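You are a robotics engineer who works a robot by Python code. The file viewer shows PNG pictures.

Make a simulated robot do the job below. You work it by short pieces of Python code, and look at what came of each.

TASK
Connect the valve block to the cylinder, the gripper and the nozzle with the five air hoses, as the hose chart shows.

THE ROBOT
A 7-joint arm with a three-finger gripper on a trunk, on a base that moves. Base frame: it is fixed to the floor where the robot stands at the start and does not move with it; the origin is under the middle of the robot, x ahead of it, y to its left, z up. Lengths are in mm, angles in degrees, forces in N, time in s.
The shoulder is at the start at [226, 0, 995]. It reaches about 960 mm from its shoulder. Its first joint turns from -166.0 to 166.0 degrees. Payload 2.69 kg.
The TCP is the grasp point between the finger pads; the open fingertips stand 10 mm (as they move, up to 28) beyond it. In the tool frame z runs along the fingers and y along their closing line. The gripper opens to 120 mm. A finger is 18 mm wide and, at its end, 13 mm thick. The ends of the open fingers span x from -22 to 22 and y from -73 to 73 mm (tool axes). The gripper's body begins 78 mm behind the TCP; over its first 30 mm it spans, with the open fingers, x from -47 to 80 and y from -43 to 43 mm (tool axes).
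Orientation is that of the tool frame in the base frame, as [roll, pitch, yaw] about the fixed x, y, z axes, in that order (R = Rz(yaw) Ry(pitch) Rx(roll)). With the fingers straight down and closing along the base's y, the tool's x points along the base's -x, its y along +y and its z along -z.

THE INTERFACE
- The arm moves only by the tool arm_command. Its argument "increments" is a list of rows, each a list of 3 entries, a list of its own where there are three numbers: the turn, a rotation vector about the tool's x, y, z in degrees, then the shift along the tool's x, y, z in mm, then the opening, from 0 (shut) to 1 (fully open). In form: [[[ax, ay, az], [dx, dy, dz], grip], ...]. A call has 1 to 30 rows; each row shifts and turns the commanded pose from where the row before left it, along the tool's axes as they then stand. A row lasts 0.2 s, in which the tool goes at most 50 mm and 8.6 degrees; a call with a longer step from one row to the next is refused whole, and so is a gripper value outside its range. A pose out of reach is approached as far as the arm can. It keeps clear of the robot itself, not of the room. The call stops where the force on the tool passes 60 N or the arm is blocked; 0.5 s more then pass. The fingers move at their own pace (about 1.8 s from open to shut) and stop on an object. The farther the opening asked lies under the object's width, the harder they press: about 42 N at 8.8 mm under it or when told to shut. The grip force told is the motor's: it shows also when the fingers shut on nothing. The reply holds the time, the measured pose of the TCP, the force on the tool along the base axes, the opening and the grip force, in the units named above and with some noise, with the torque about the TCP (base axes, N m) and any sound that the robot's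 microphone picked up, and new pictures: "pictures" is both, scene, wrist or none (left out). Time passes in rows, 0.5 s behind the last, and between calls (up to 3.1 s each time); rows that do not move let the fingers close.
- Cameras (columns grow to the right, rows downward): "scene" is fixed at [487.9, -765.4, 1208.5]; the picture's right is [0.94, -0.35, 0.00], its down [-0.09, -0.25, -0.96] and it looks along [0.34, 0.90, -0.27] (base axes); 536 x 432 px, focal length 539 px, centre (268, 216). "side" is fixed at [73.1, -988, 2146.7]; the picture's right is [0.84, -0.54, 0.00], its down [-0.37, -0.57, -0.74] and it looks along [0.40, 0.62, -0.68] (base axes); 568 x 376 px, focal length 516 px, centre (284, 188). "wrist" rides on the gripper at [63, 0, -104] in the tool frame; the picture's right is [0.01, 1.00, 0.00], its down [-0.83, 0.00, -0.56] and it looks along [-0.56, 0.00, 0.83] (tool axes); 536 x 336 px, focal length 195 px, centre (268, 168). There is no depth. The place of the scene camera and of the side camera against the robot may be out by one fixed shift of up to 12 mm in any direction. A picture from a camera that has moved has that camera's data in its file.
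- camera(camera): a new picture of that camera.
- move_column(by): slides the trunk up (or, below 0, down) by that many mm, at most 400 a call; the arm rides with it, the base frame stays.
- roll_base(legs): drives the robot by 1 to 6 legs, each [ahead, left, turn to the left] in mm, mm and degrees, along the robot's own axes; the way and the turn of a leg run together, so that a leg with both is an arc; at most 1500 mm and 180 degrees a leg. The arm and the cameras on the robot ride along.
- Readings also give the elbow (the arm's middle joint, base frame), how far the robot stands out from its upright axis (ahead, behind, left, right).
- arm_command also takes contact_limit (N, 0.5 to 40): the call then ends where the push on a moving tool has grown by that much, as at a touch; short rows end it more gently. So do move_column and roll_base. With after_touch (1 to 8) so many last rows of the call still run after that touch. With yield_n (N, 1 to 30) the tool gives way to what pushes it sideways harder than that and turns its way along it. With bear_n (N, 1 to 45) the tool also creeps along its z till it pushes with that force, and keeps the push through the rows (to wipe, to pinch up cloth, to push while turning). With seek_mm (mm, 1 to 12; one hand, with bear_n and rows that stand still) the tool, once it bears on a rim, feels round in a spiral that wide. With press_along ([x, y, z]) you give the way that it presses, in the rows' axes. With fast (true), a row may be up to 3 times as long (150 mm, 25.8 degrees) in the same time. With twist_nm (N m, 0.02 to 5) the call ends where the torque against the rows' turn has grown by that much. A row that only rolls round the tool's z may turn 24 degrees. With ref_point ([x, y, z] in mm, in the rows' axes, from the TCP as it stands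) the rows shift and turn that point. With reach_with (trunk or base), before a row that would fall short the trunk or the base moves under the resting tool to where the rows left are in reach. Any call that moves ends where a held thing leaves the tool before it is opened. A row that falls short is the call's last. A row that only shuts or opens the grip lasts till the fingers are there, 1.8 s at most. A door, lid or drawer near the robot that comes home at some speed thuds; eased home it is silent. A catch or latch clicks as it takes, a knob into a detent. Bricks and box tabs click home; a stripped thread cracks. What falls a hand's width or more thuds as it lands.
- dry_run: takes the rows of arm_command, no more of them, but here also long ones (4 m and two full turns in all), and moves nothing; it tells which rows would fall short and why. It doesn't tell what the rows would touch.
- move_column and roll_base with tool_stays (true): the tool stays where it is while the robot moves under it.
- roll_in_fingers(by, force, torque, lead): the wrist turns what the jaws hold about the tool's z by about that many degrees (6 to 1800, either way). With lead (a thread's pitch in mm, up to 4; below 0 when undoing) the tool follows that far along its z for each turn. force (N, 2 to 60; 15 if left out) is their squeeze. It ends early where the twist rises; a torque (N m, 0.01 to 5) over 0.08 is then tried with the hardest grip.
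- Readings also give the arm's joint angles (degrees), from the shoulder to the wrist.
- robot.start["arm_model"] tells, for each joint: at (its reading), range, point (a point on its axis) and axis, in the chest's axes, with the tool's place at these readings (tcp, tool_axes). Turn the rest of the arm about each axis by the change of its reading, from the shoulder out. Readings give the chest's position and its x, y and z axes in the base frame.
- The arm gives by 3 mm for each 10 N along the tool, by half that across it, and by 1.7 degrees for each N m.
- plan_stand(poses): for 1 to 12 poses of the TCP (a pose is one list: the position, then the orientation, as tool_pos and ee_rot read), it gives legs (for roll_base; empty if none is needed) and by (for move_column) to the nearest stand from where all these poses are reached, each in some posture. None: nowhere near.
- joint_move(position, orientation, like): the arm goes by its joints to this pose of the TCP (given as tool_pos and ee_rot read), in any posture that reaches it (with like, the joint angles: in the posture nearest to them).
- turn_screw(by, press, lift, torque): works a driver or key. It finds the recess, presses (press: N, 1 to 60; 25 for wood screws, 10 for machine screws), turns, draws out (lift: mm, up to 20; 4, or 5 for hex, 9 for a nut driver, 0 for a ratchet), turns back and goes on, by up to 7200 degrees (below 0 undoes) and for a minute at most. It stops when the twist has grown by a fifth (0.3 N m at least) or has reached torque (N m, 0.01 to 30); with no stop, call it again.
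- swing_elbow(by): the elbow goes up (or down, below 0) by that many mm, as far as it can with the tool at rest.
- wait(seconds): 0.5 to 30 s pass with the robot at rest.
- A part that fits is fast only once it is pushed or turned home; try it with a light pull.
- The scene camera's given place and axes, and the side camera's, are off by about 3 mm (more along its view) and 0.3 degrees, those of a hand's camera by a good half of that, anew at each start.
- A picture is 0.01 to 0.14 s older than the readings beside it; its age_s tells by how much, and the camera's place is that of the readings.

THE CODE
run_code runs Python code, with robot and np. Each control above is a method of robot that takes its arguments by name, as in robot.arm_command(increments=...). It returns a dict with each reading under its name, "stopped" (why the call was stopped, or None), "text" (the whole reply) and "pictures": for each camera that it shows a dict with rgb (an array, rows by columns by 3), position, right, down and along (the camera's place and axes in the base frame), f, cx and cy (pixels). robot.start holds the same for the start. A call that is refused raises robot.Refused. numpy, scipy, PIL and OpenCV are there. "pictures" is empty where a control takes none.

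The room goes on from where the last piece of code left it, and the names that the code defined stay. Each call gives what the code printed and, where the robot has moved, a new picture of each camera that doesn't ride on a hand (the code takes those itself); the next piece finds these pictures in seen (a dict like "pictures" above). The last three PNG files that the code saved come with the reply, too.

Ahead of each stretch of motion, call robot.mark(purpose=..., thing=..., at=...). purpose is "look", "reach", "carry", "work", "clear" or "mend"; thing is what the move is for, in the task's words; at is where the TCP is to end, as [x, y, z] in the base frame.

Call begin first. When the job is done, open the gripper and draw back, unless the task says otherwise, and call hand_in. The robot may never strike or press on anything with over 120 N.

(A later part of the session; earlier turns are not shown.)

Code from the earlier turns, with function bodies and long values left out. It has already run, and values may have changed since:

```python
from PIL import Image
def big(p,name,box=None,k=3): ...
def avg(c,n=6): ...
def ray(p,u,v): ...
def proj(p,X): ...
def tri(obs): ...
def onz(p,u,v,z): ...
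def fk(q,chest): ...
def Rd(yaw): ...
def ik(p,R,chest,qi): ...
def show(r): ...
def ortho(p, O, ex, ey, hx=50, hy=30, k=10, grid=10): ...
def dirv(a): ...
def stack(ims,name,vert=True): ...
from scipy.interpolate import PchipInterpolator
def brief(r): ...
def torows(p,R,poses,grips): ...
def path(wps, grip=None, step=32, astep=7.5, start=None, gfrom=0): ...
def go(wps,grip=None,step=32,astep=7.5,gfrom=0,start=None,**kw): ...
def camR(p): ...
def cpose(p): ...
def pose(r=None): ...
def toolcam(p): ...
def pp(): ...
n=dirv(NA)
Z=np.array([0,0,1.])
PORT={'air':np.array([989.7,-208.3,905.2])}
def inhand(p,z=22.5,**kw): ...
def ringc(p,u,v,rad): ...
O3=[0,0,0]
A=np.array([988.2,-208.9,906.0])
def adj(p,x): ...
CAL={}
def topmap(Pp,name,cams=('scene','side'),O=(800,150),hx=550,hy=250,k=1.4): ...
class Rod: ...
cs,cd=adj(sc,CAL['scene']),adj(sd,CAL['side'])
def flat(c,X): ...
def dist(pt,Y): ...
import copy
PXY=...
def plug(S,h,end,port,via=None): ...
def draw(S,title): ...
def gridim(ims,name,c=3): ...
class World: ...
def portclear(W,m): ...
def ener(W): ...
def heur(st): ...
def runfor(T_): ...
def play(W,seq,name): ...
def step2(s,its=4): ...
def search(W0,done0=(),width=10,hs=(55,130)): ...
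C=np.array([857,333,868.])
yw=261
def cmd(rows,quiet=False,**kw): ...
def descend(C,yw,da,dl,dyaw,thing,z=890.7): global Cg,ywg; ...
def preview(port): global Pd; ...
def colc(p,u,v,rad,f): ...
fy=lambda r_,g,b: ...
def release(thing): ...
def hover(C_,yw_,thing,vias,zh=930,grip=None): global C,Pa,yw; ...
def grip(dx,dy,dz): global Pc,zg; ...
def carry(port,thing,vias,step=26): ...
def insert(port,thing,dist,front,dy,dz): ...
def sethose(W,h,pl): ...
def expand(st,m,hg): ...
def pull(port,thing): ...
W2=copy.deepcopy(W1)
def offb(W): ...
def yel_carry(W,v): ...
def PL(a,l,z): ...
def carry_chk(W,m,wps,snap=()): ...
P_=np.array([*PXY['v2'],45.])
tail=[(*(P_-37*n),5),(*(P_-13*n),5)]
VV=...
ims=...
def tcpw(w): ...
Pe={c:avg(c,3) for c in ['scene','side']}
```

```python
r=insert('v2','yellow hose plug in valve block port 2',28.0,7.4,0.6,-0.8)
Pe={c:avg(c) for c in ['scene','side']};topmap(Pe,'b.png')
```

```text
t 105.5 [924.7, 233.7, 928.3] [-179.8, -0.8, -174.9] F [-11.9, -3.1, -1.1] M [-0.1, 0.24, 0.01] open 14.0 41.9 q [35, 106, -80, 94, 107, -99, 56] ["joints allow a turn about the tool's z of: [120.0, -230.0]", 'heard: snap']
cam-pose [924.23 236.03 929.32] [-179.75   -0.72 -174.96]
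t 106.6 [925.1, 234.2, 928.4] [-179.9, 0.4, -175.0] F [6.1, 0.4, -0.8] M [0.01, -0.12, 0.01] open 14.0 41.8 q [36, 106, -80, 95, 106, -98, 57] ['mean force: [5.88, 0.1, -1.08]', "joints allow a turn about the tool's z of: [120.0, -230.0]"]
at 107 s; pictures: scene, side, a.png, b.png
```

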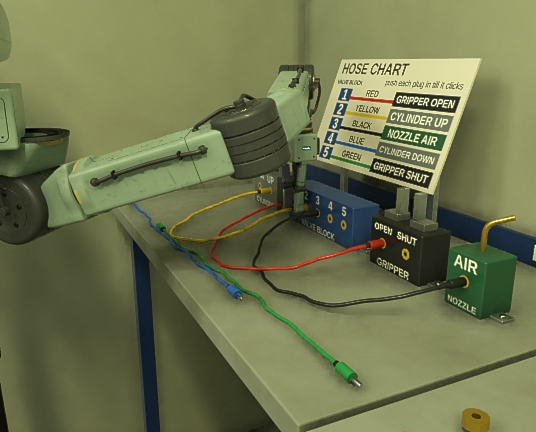

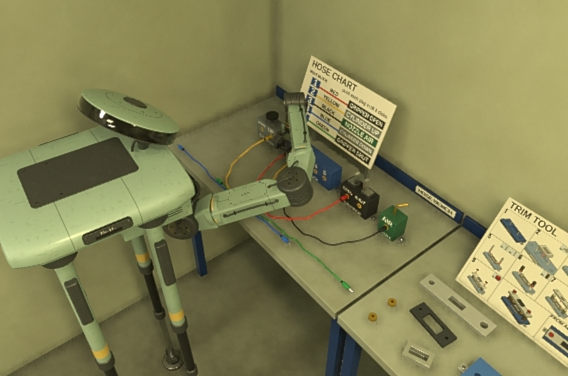

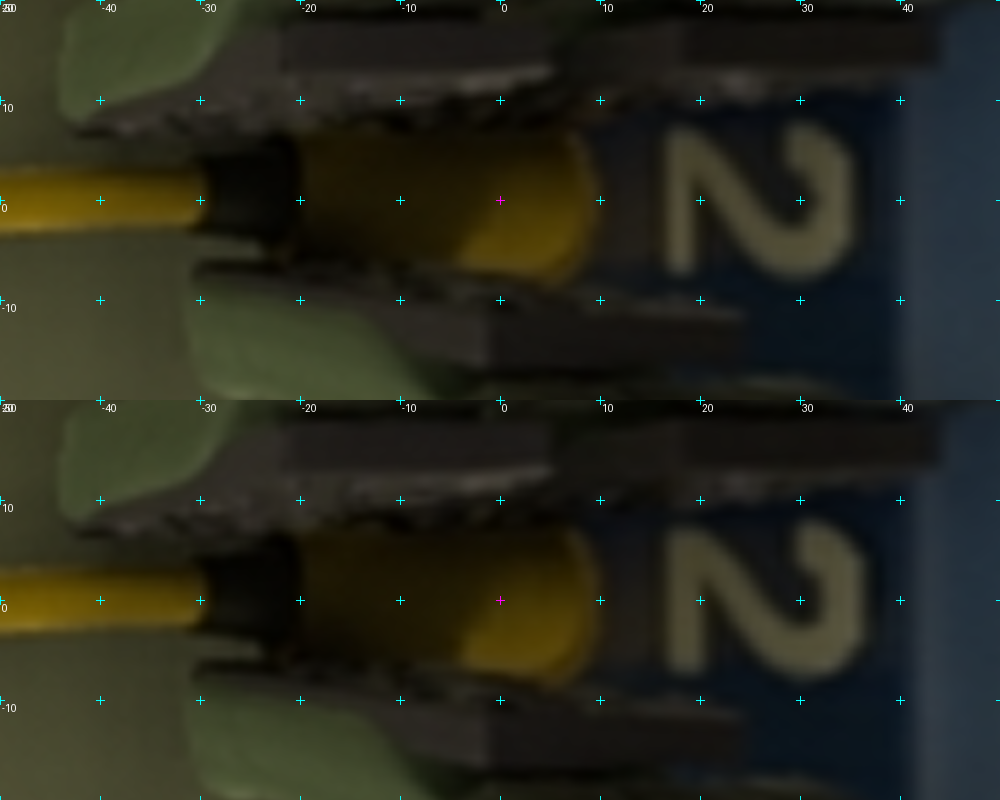

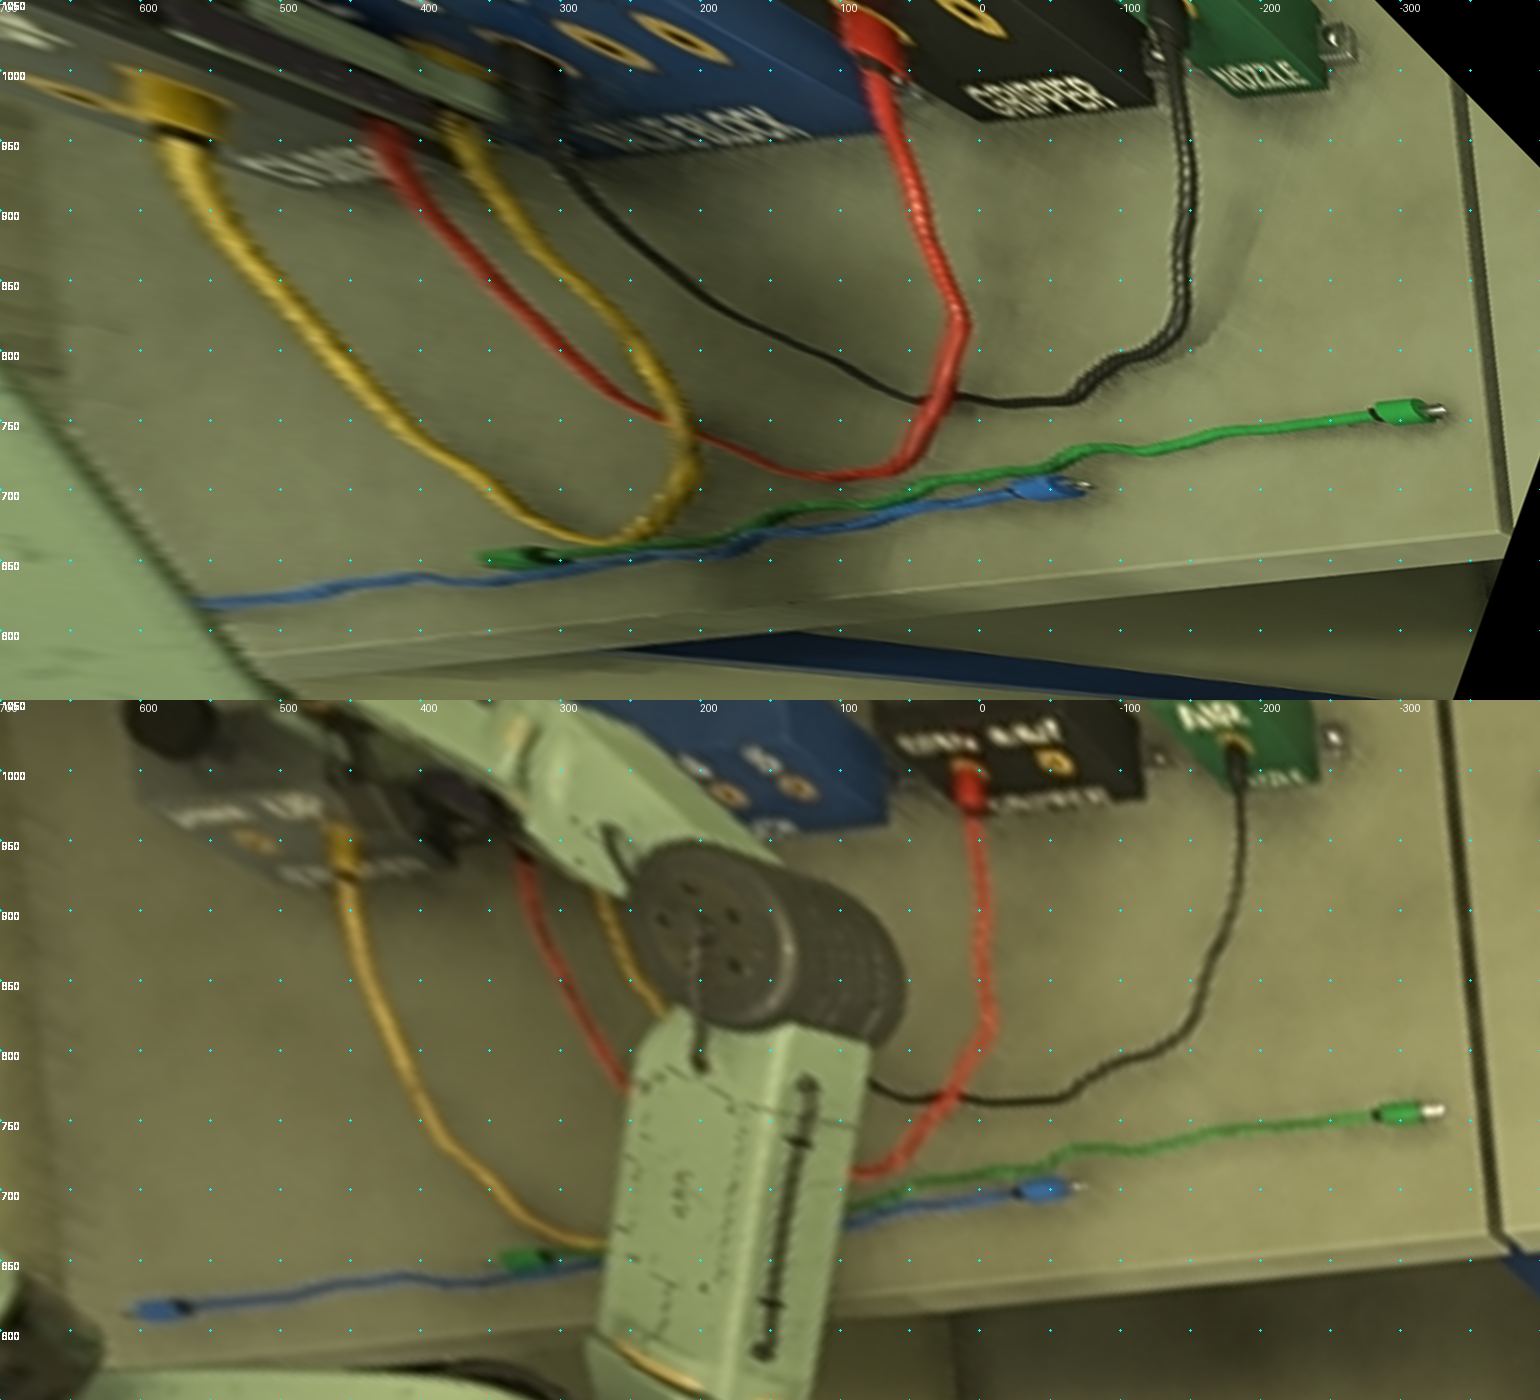

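```python
W3=copy.deepcopy(W2);W3.carry('yelR',VV['C']+tail)
sethose(W3,'grn',[(755,-305),(745,-200),(728,-100),(710,0),(690,90),(667,180),(656,260),(651,327)]);sethose(W3,'blu',[(703,-48),(680,80),(659,180),(647,260),(635,360),(626,470),(620,582)])
for i in range(10):W3.step()
ims=[]
for o in ['bluL grnR bluR grnL','grnR bluR bluL grnL','grnR bluL bluR grnL','bluL bluR grnR grnL','bluL bluR grnL grnR']:
    for L_,mu_ in((110,.22),(120,.36)):
        W=copy.deepcopy(W3);W.K=W.K*(L_/120)**3;W.mu=mu_;out=[]
        for m in o.split():
            c=W.clear(m);e=(W.X[W.ends(m)[0]]-A)@n;W.dmin=9;W.plug(m,3,80);out.append(f'{m}:{min(c)}/{W.dmin:.1f}/edge{e+330:.0f}')
            if L_==120 and len(out)<4: ims.append(W.img(out[-1]))
        print(out,ener(W).round())
gridim(ims,'a.png')
```

```text
grn length 641.0
blu length 636.0
['bluL:99/4.2/edge32', 'grnR:99/4.3/edge93', 'bluR:69/3.5/edge40', 'grnL:27/4.4/edge37'] [159. 279. 176. 265. 159.]
['bluL:99/4.1/edge32', 'grnR:99/4.1/edge93', 'bluR:61/3.4/edge43', 'grnL:23/4.5/edge39'] [153. 274. 171. 260. 154.]
['grnR:99/4.5/edge90', 'bluR:63/4.5/edge57', 'bluL:99/3.8/edge23', 'grnL:40/3.9/edge24'] [159. 280. 176. 265. 161.]
['grnR:99/4.7/edge90', 'bluR:63/4.6/edge56', 'bluL:99/3.8/edge27', 'grnL:35/4.2/edge31'] [153. 273. 172. 260. 156.]
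['grnR:99/4.5/edge90', 'bluL:99/4.0/edge30', 'bluR:74/3.6/edge47', 'grnL:38/4.4/edge27'] [159. 279. 176. 265. 159.]
['grnR:99/4.7/edge90', 'bluL:99/4.0/edge30', 'bluR:70/3.3/edge51', 'grnL:37/4.5/edge28'] [153. 274. 171. 260. 154.]
['bluL:99/4.2/edge32', 'bluR:20/3.6/edge51', 'grnR:99/4.4/edge94', 'grnL:24/4.4/edge44'] [159. 279. 176. 264. 159.]
['bluL:99/4.1/edge32', 'bluR:17/3.3/edge55', 'grnR:99/4.4/edge93', 'grnL:22/4.5/edge45'] [153. 274. 171. 259. 154.]
['bluL:99/4.2/edge32', 'bluR:20/3.6/edge51', 'grnL:6/4.0/edge44', 'grnR:99/3.9/edge109'] [158. 279. 176. 262. 159.]
['bluL:99/4.1/edge32', 'bluR:17/3.3/edge55', 'grnL:6/4.4/edge44', 'grnR:99/4.3/edge110'] [153. 274. 171. 259. 154.]
at 107 s; pictures: a.png
```

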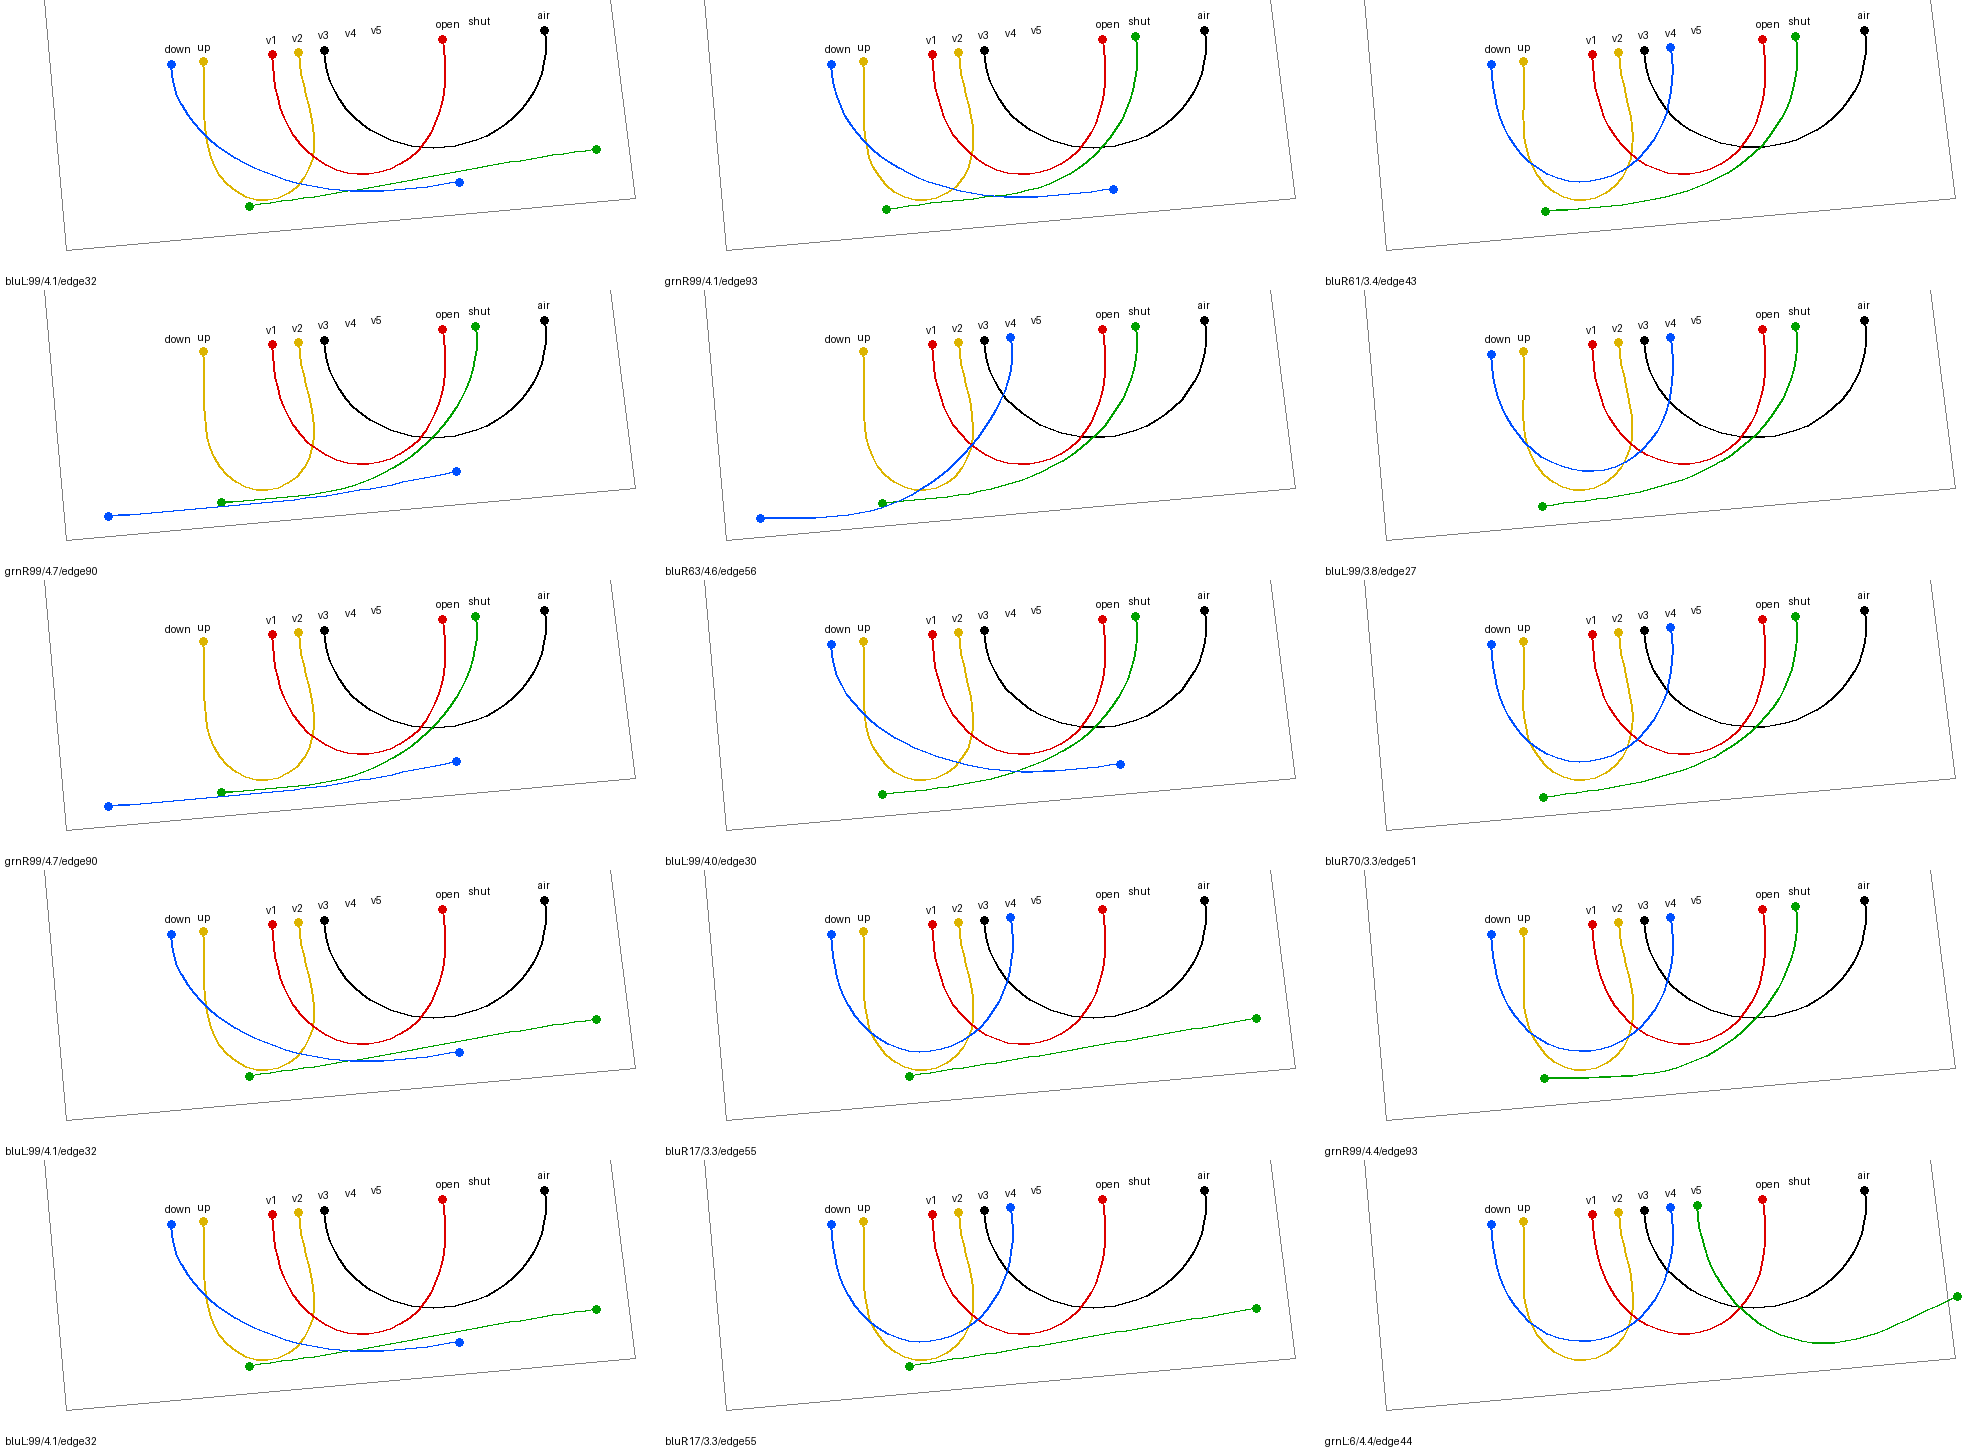

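```python
release('yellow hose plug in valve block port 2')
hover((620,581),275,'blue hose, left plug',[((850,290,982),203),((645,535,965),268)],zh=932)
```

```text
t 111.2 [617.2, 567.7, 931.7] [-179.7, -0.2, -84.9] F [0.2, 0.1, 0.2] M [0.03, 0.0, 0.02] open 25.3 0.0 q [-16, 107, -79, 98, 108, -98, 22] ["joints allow a turn about the tool's z of: [150.0, -190.0]"]
cam-pose [618.9  569.09 931.96] [-179.7    -0.03  -84.9 ]
at 111 s; pictures: scene, side, a.png, b.png
```

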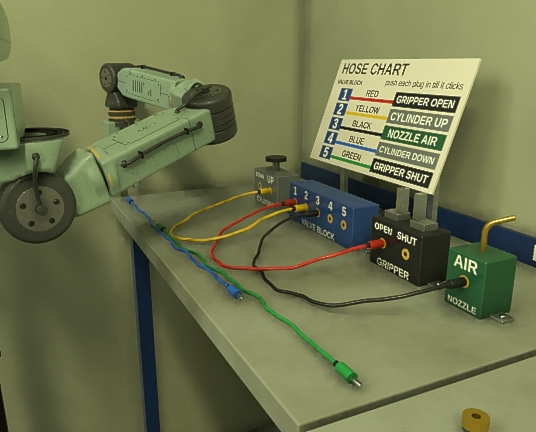

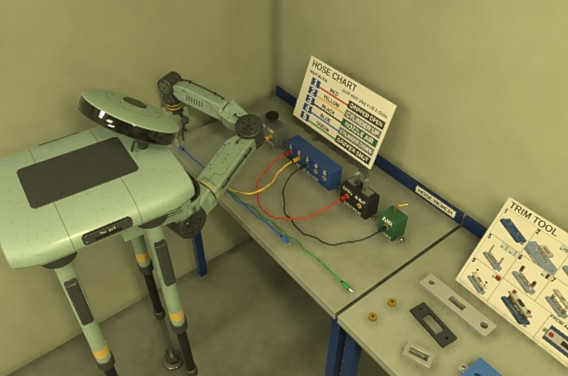

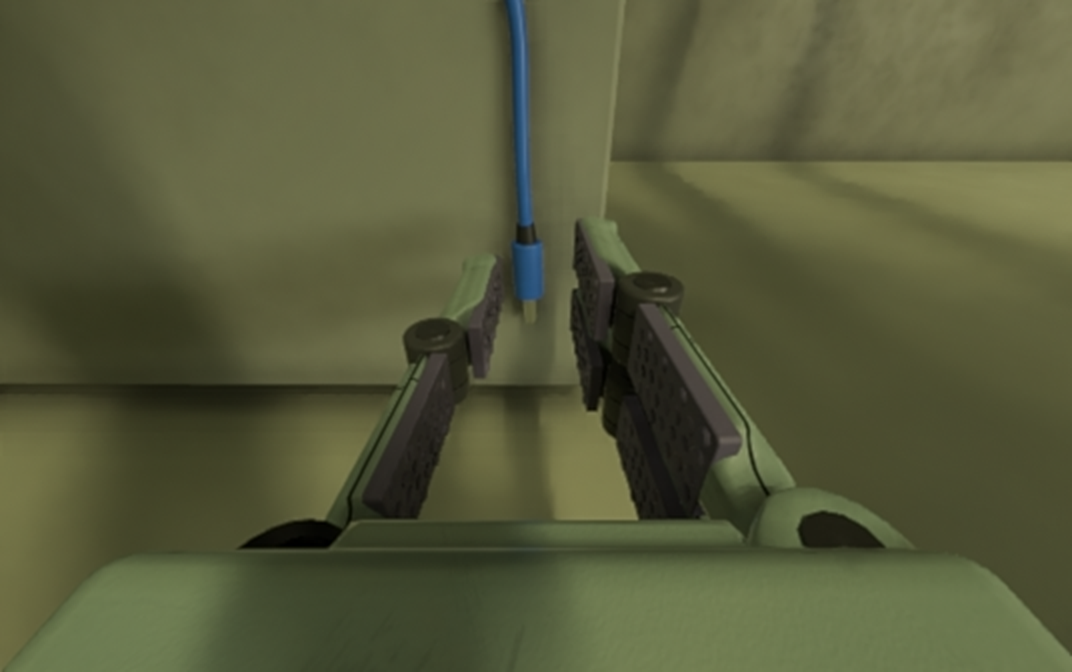

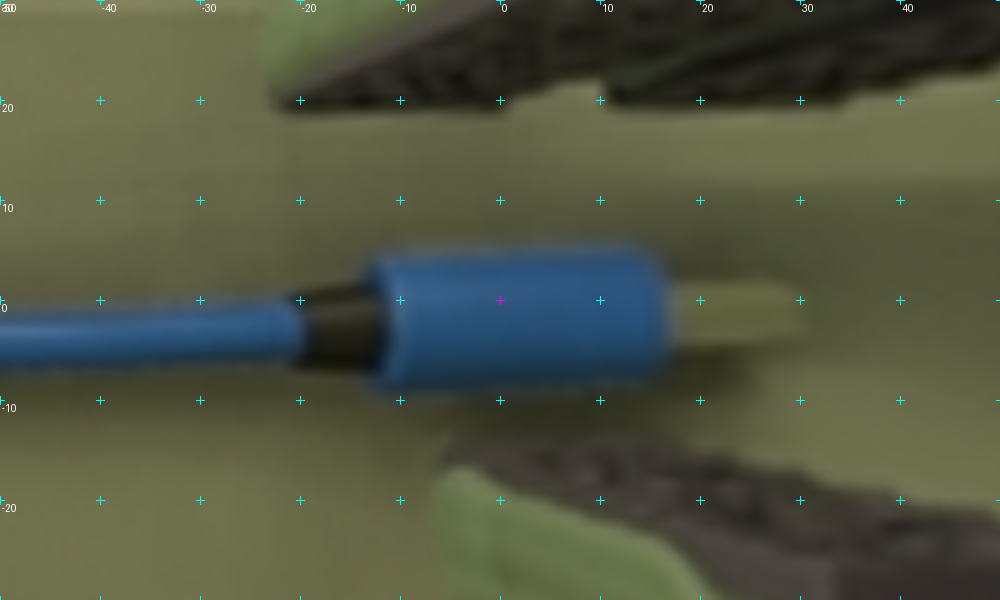

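```python
r=descend(C,yw,0.6,-2.2,2.2,'blue hose, left plug',z=891)
Pb=avg('wrist');stack([inhand(Pb)],'a.png')
```

```text
target [623.52 570.88 891.  ] 277.2
t 113.2 [622.4, 568.0, 890.3] [179.8, 0.0, -82.5] F [0.4, 0.1, -0.4] M [0.01, 0.02, 0.03] open 25.3 0.1 q [-15, 103, -82, 100, 104, -96, 19] ["joints allow a turn about the tool's z of: [160.0, -190.0]"]
cam-pose [623.51 569.22 890.18] [179.81  -0.02 -82.6 ]
at 113 s; pictures: scene, side, a.png
```

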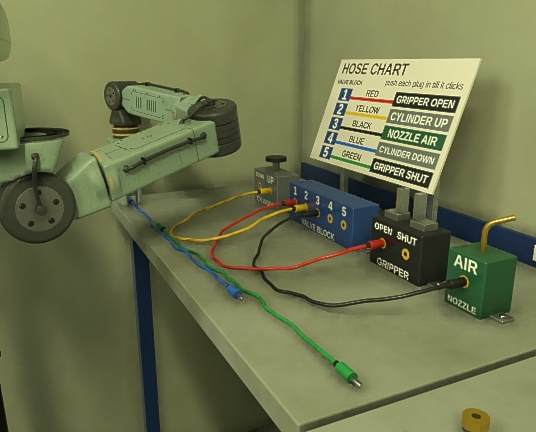

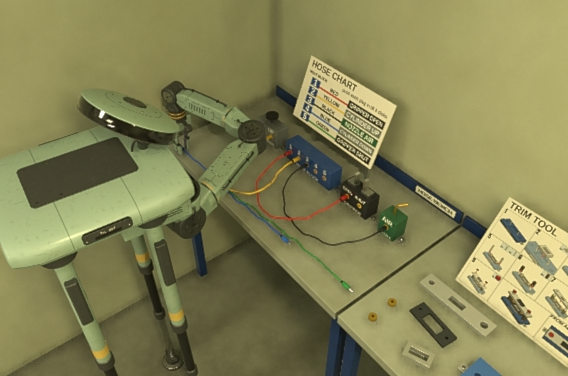

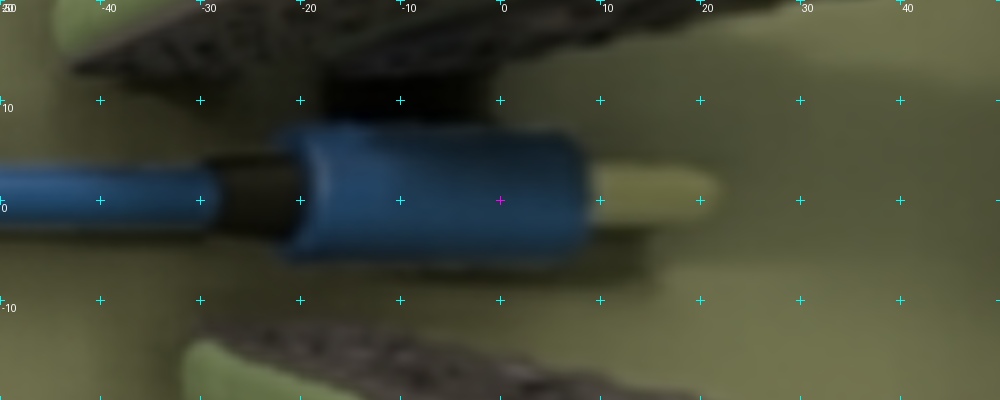

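```python
grip(-1.3,0.2,0)
PORT['down'][2]=905.4
carry('down','blue hose plug to cylinder DOWN',[((640,556,985),272),((740,520,1000),245),((852,470,955),196)],step=28)
```

```text
t 114.3 [622.3, 570.3, 891.5] [179.8, 0.0, -82.5] F [-0.4, 0.0, -0.5] M [0.01, -0.02, -0.03] open 13.9 40.4 q [-15, 104, -82, 100, 105, -95, 19] ["joints allow a turn about the tool's z of: [160.0, -190.0]"]
cam-pose [624.36 570.38 891.67] [179.89   0.06 -82.52]
t 118.3 [878.9, 463.9, 926.8] [-179.8, -0.2, -175.0] F [-0.1, 0.8, 0.1] M [0.01, 0.0, 0.01] open 13.9 42.0 q [3, 109, -88, 79, 109, -96, 72] ["joints allow a turn about the tool's z of: [100.0, -240.0]"]
cam-pose [878.66 465.39 926.65] [-179.75   -0.32 -174.96]
at 118 s; pictures: scene, side, a.png, b.png
```

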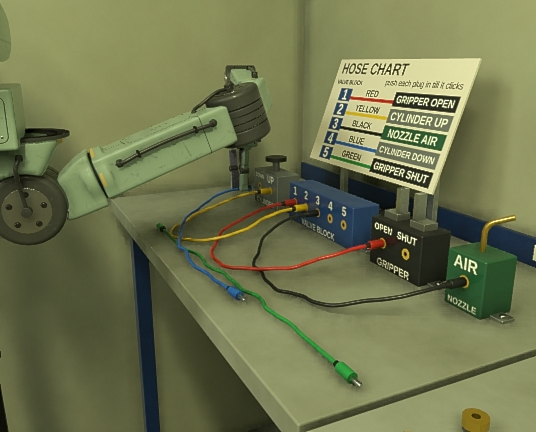

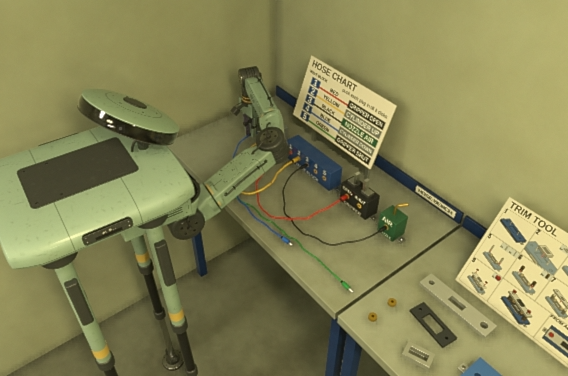

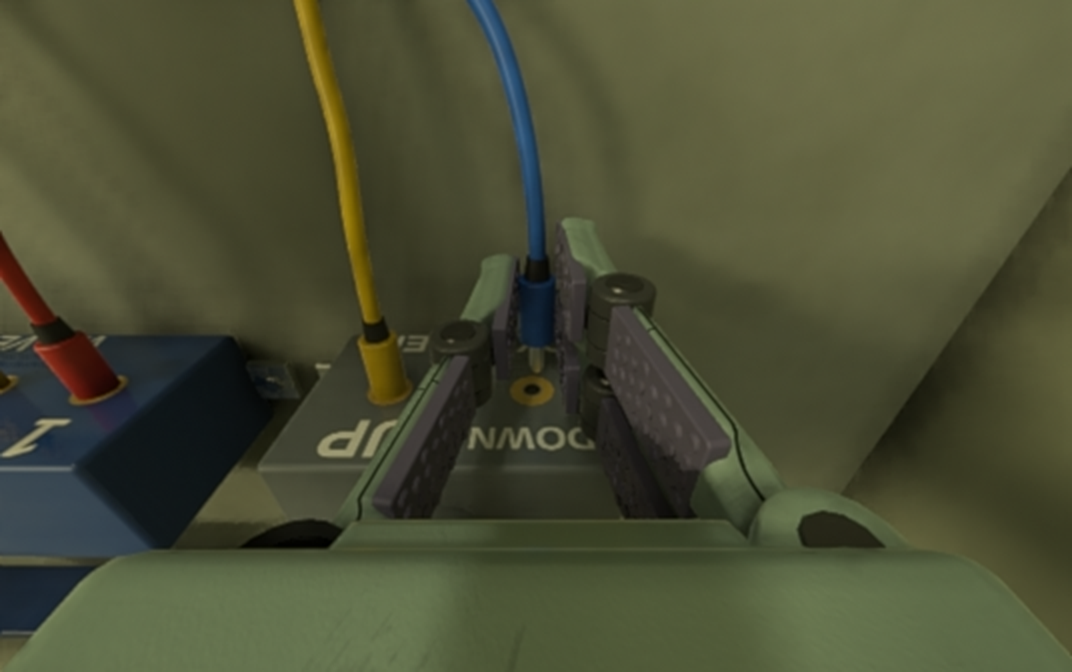

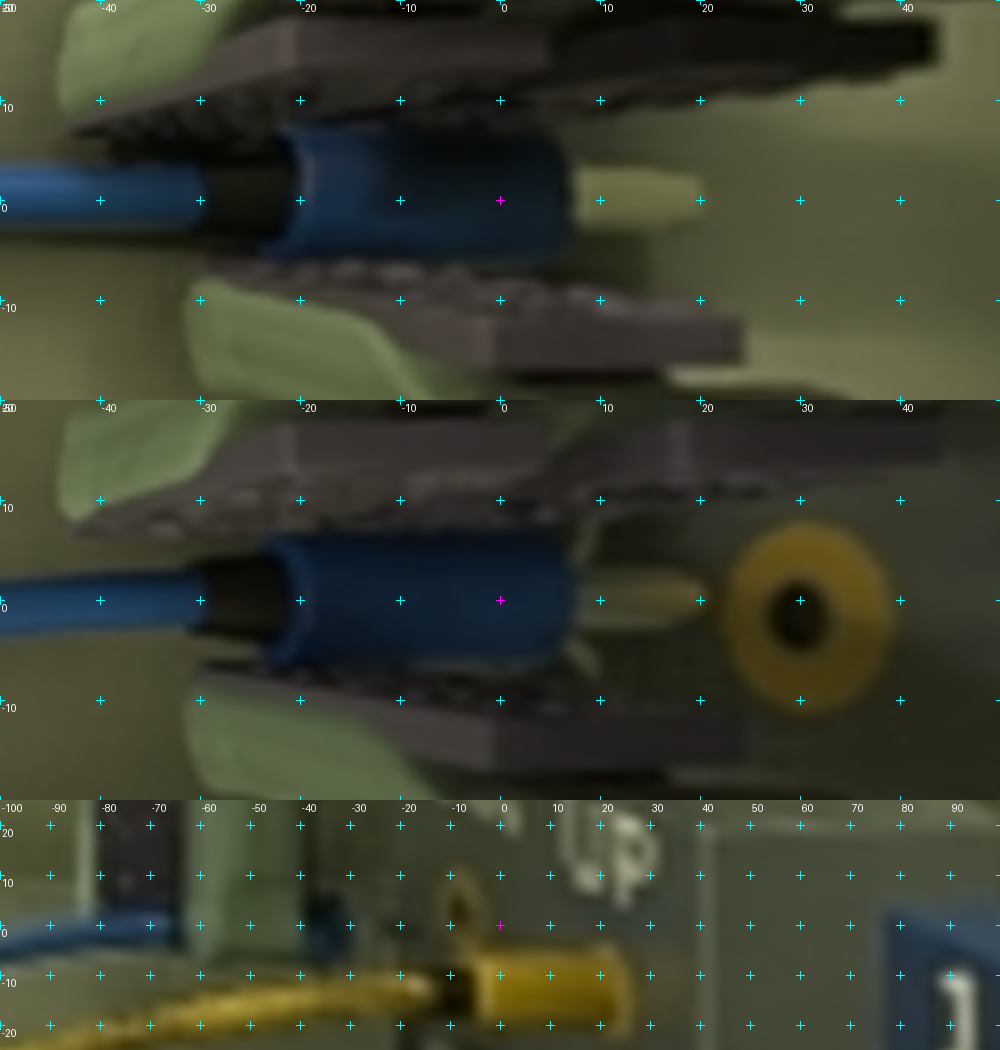

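```python
sA=adj(avg('scene',16),CAL['scene'])
ims=[ortho(p,PORT['down']-35*n,n,Z,hx=50,hy=20,k=10) for p in (sA,cs)]
stack([Image.fromarray(np.clip(np.array(im)*2.0,0,255).astype(np.uint8)) for im in ims],'a.png')
```

```text
at 118 s; pictures: a.png
```

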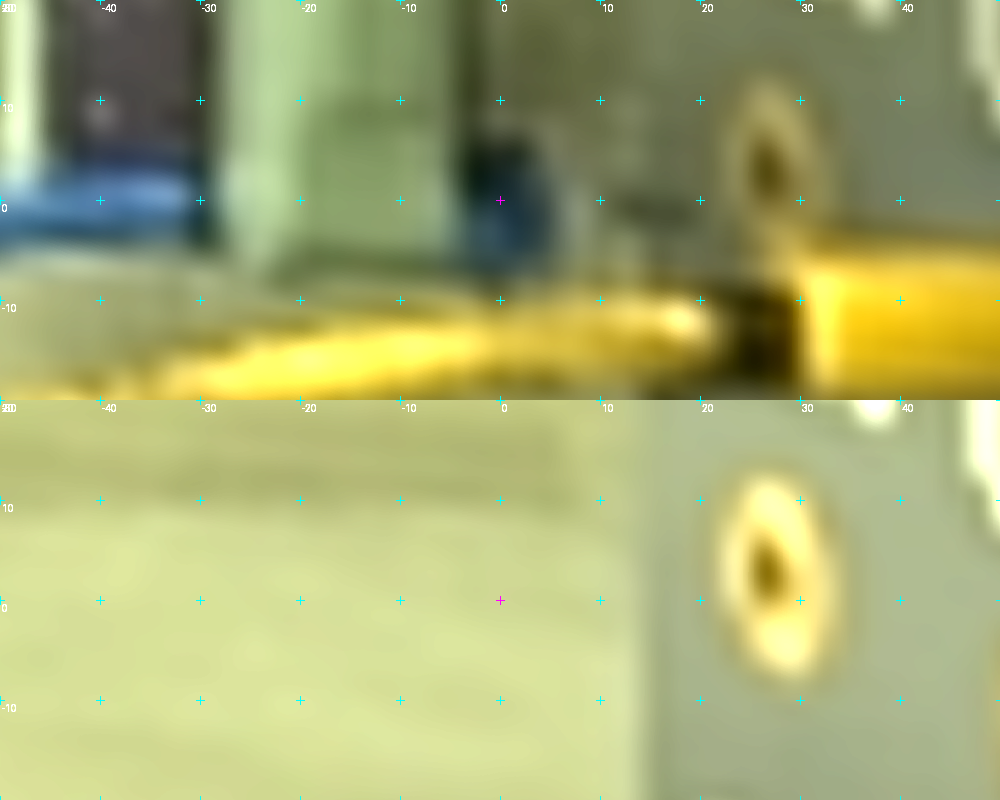

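```python
r=insert('down','blue hose plug in cylinder DOWN',27.5,7.4,-2.0,-3.1)
Pe={c:avg(c) for c in ['scene','side']};topmap(Pe,'b.png',cams=('scene',))
```

```text
t 120.9 [902.2, 465.1, 929.3] [-179.8, -1.1, -175.2] F [-10.4, -0.4, -3.7] M [-0.03, 0.32, 0.05] open 13.9 41.7 q [1, 109, -89, 72, 109, -97, 67] ["joints allow a turn about the tool's z of: [110.0, -240.0]", 'heard: snap']
cam-pose [904.   466.08 931.5 ] [-179.72   -1.02 -175.  ]
t 121.9 [902.1, 464.5, 929.6] [179.9, -0.1, -175.1] F [3.6, 3.7, -2.8] M [0.08, -0.02, 0.15] open 13.9 42.1 q [2, 109, -89, 74, 108, -96, 68] ['mean force: [3.21, 4.42, -2.93]', "joints allow a turn about the tool's z of: [110.0, -240.0]"]
at 122 s; pictures: scene, side, a.png, b.png
```

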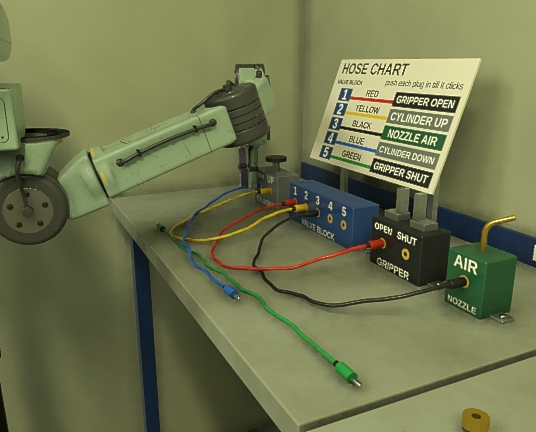

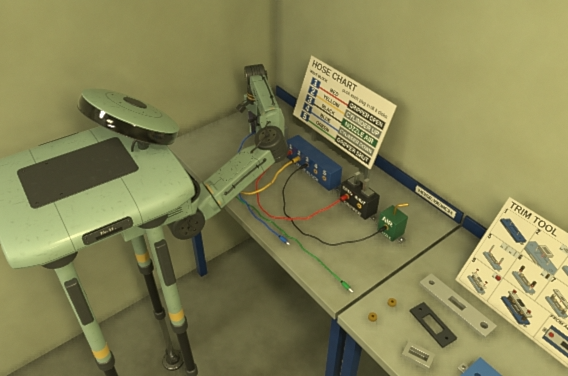

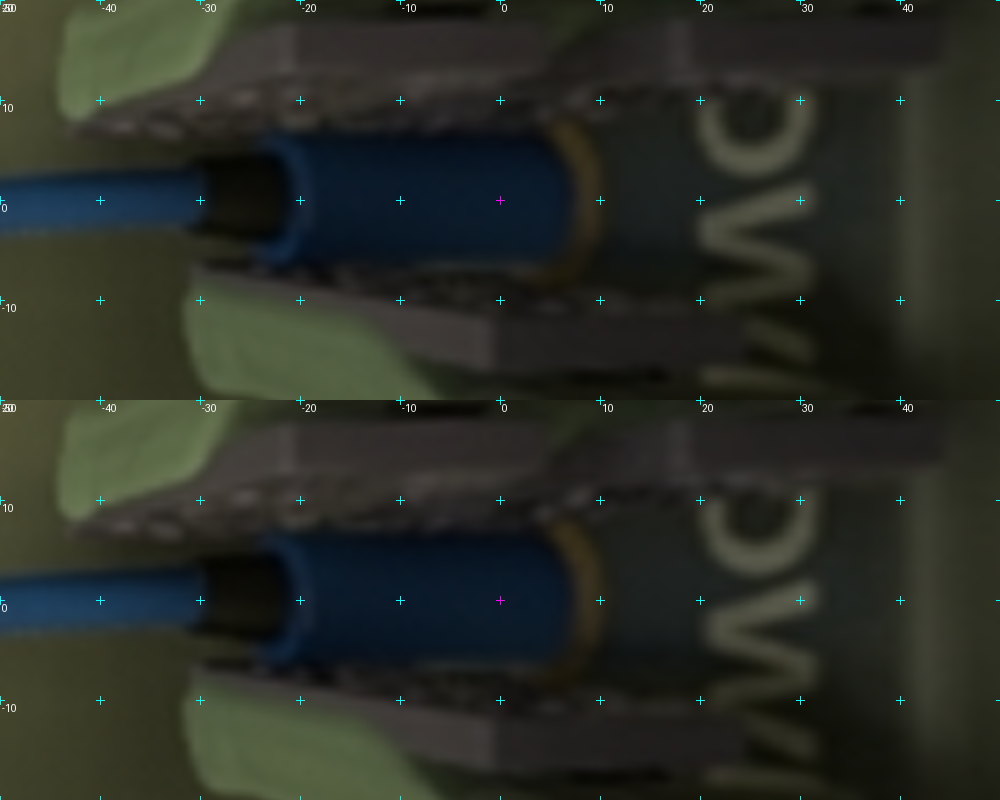

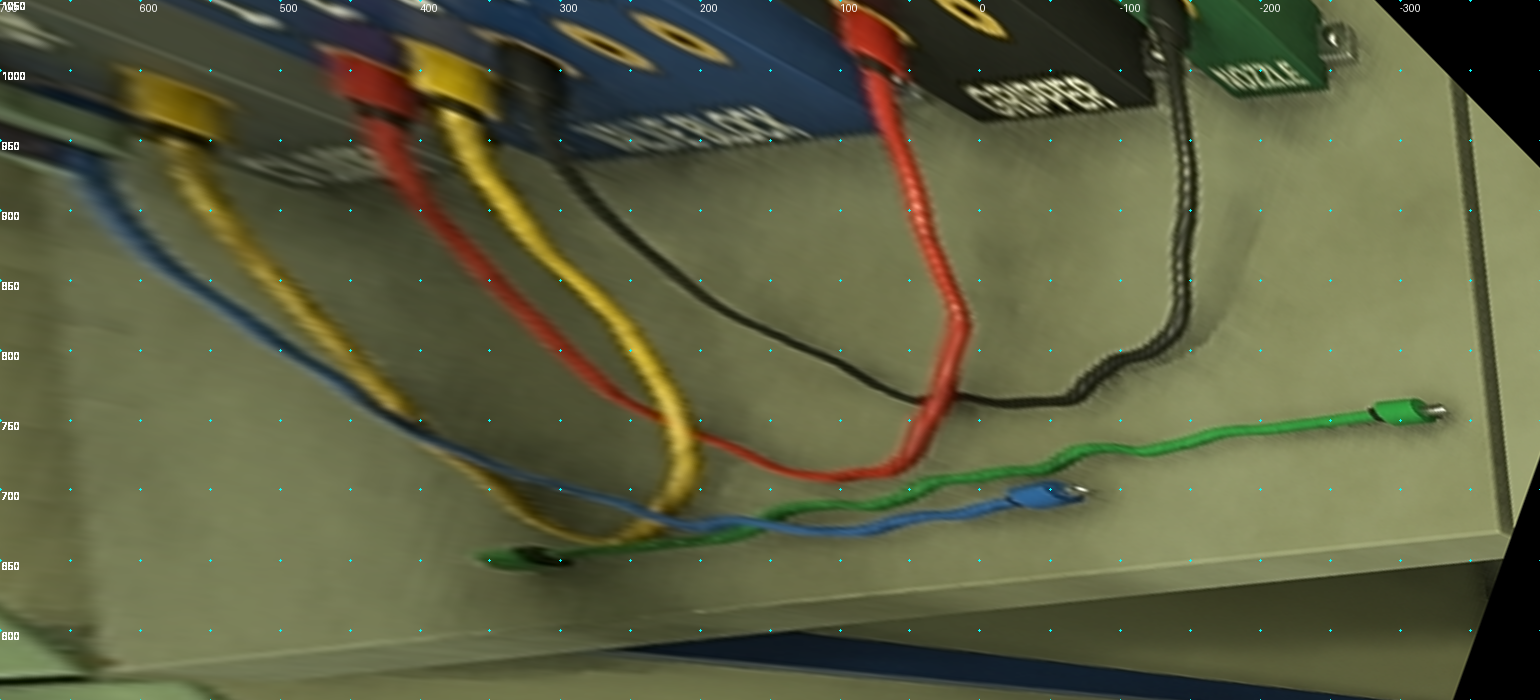

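```python
r=cmd([[O3,[0.8,0.5,0.5],0]])
release('blue hose plug in cylinder DOWN')
hover((755,-306),95,'green hose, right plug',[((845,385,984),178),((758,-240,965),101)],zh=932)
```

```text
t 122.2 [902.1, 464.5, 929.6] [180.0, -0.1, -175.1] F [4.2, 3.9, -3.9] M [0.08, 0.03, 0.14] open 13.9 42.5 q [2, 109, -89, 74, 108, -96, 68] ["joints allow a turn about the tool's z of: [110.0, -240.0]"]
t 127.9 [749.2, -294.3, 930.0] [179.8, -0.1, 94.8] F [0.3, -0.3, -0.1] M [-0.04, 0.01, -0.02] open 24.6 0.0 q [100, 103, -77, 93, 104, -102, 82] ["joints allow a turn about the tool's z of: [90.0, -250.0]"]
cam-pose [ 749.47 -294.2   930.48] [179.68  -0.21  94.89]
at 128 s; pictures: scene, side, a.png, b.png
```

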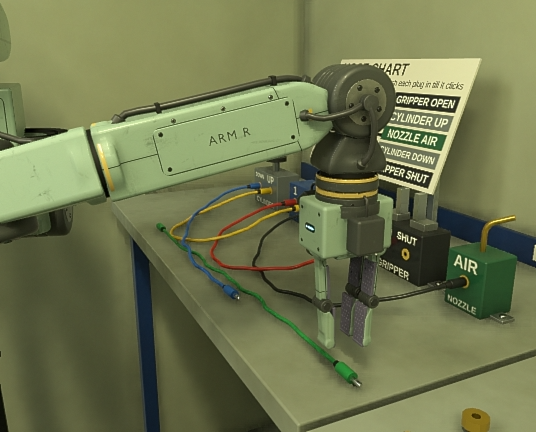

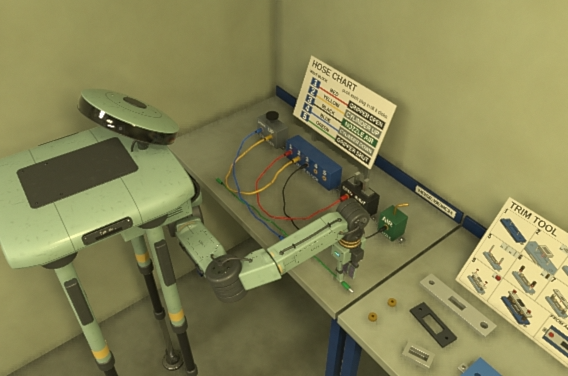

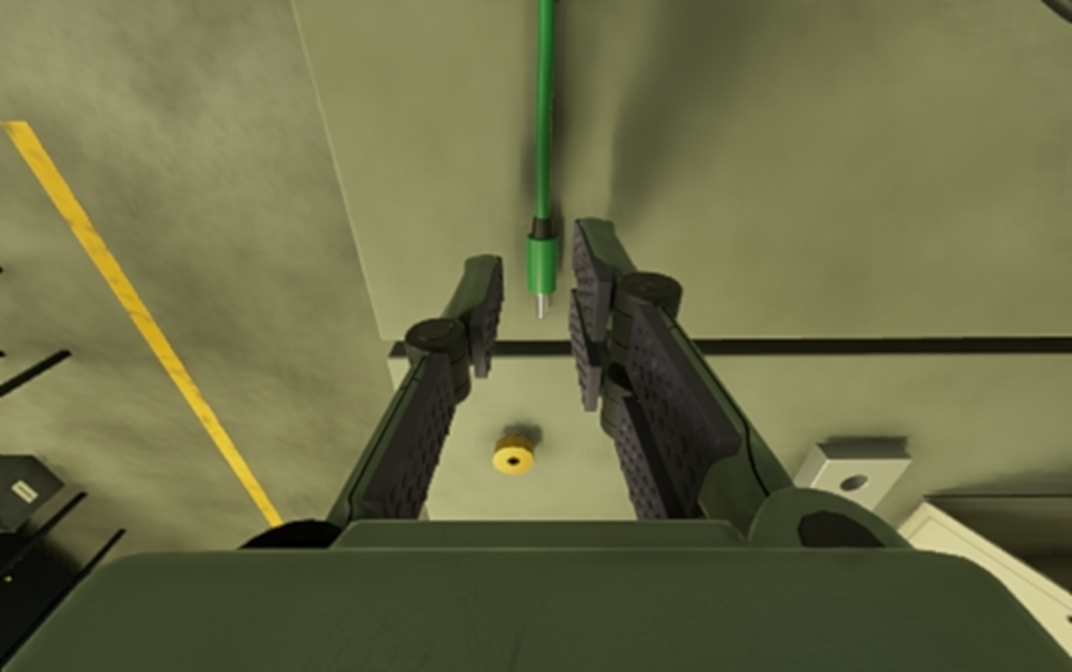

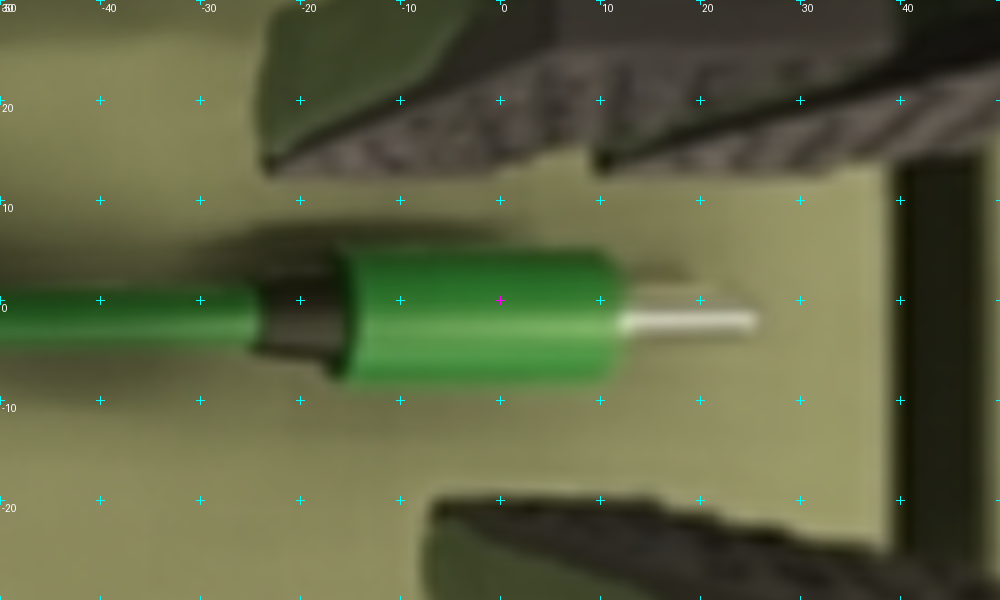

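```python
r=descend(C,yw,-3.2,-1.6,0.2,'green hose, right plug',z=891)
Pb=avg('wrist');stack([inhand(Pb)],'a.png')
```

```text
target [ 752.13 -292.    891.  ] 95.2
t 129.9 [752.8, -292.9, 888.4] [-179.9, 0.2, 94.7] F [0.8, -0.4, 0.0] M [0.01, -0.01, -0.02] open 24.6 0.1 q [100, 100, -80, 96, 101, -99, 83] ["joints allow a turn about the tool's z of: [90.0, -250.0]"]
cam-pose [ 753.8  -292.47  890.03] [-180.      0.3    94.83]
at 130 s; pictures: scene, side, a.png
```

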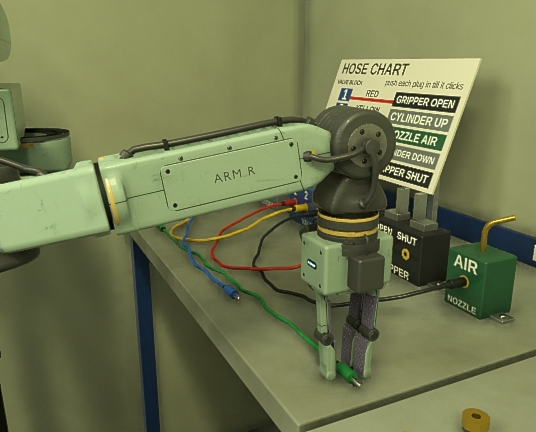

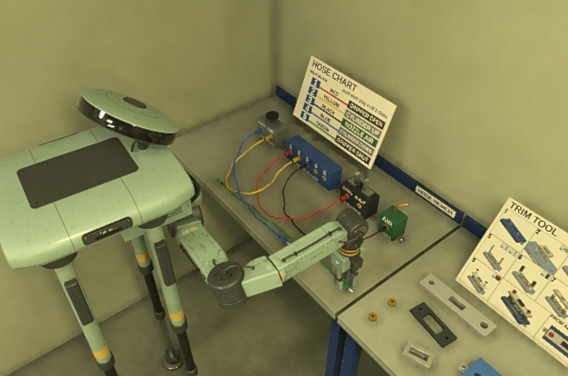

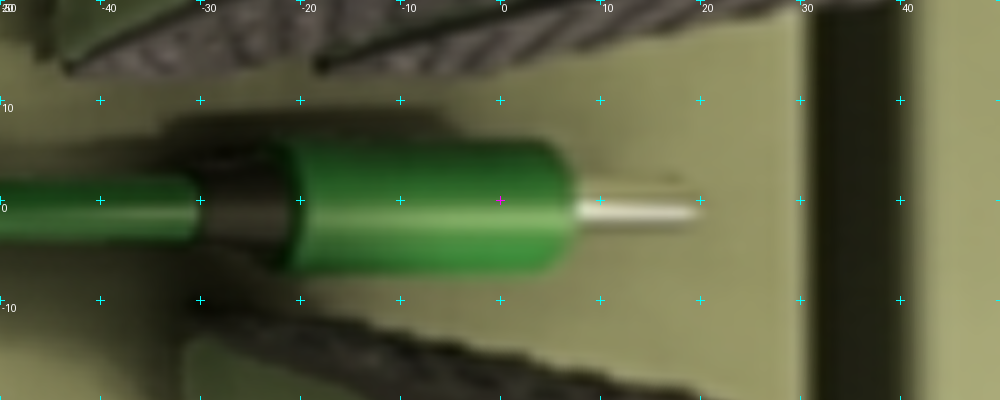

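```python
grip(0.2,-0.8,-0.3)
W4=copy.deepcopy(W3);W4.plug('bluL',3,110)
P_=np.array([*PXY['shut'],45.]);tail=[(*(P_-37*n),5),(*(P_-13*n),5)]
VV={'A':[(780,-295,67,-75),(895,-205,85,-32),(930,-105,67,-2)],'B':[(775,-280,67,-75),(850,-170,85,-38),(915,-98,62,-2)],'C':[(775,-290,90,-75),(865,-180,130,-38),(925,-98,70,-2)]}
for vn in VV:
    for L_,mu_ in((110,.22),(120,.4)):
        W=copy.deepcopy(W4);W.K=W.K*(L_/120)**3;W.mu=mu_
        mn,xm,im=carry_chk(W,'grnR',VV[vn]+tail);print(vn,L_,mn[0],xm,W.X[W.ends('grnL')[0]].round(),W.clear('grnL'),W.X[W.ends('bluR')[0]].round(),W.clear('bluR'))
```

```text
t 131.0 [751.3, -295.0, 889.7] [-179.9, 0.2, 95.1] F [-1.9, 0.0, 1.1] M [0.03, 0.01, 0.0] open 14.2 41.6 q [100, 100, -80, 96, 101, -99, 83] ["joints allow a turn about the tool's z of: [90.0, -250.0]"]
cam-pose [ 753.54 -290.76  891.51] [-179.9     0.19   95.13]
A 110 36.6 -288 [654. 342.   6.] [99, 8] [684. -41.   6.] [30, 99]
A 120 35.9 -287 [653. 337.   6.] [99, 7] [688. -43.   6.] [22, 99]
B 110 36.7 -291 [647. 383.   6.] [99, 30] [683. -39.   6.] [78, 99]
B 120 36.7 -291 [646. 374.   6.] [99, 24] [683. -42.   6.] [69, 99]
C 110 36.7 -288 [652. 354.   6.] [99, 10] [684. -39.   6.] [41, 99]
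C 120 36.7 -288 [652. 344.   6.] [99, 8] [687. -43.   6.] [30, 99]
at 131 s; pictures: scene, side
```

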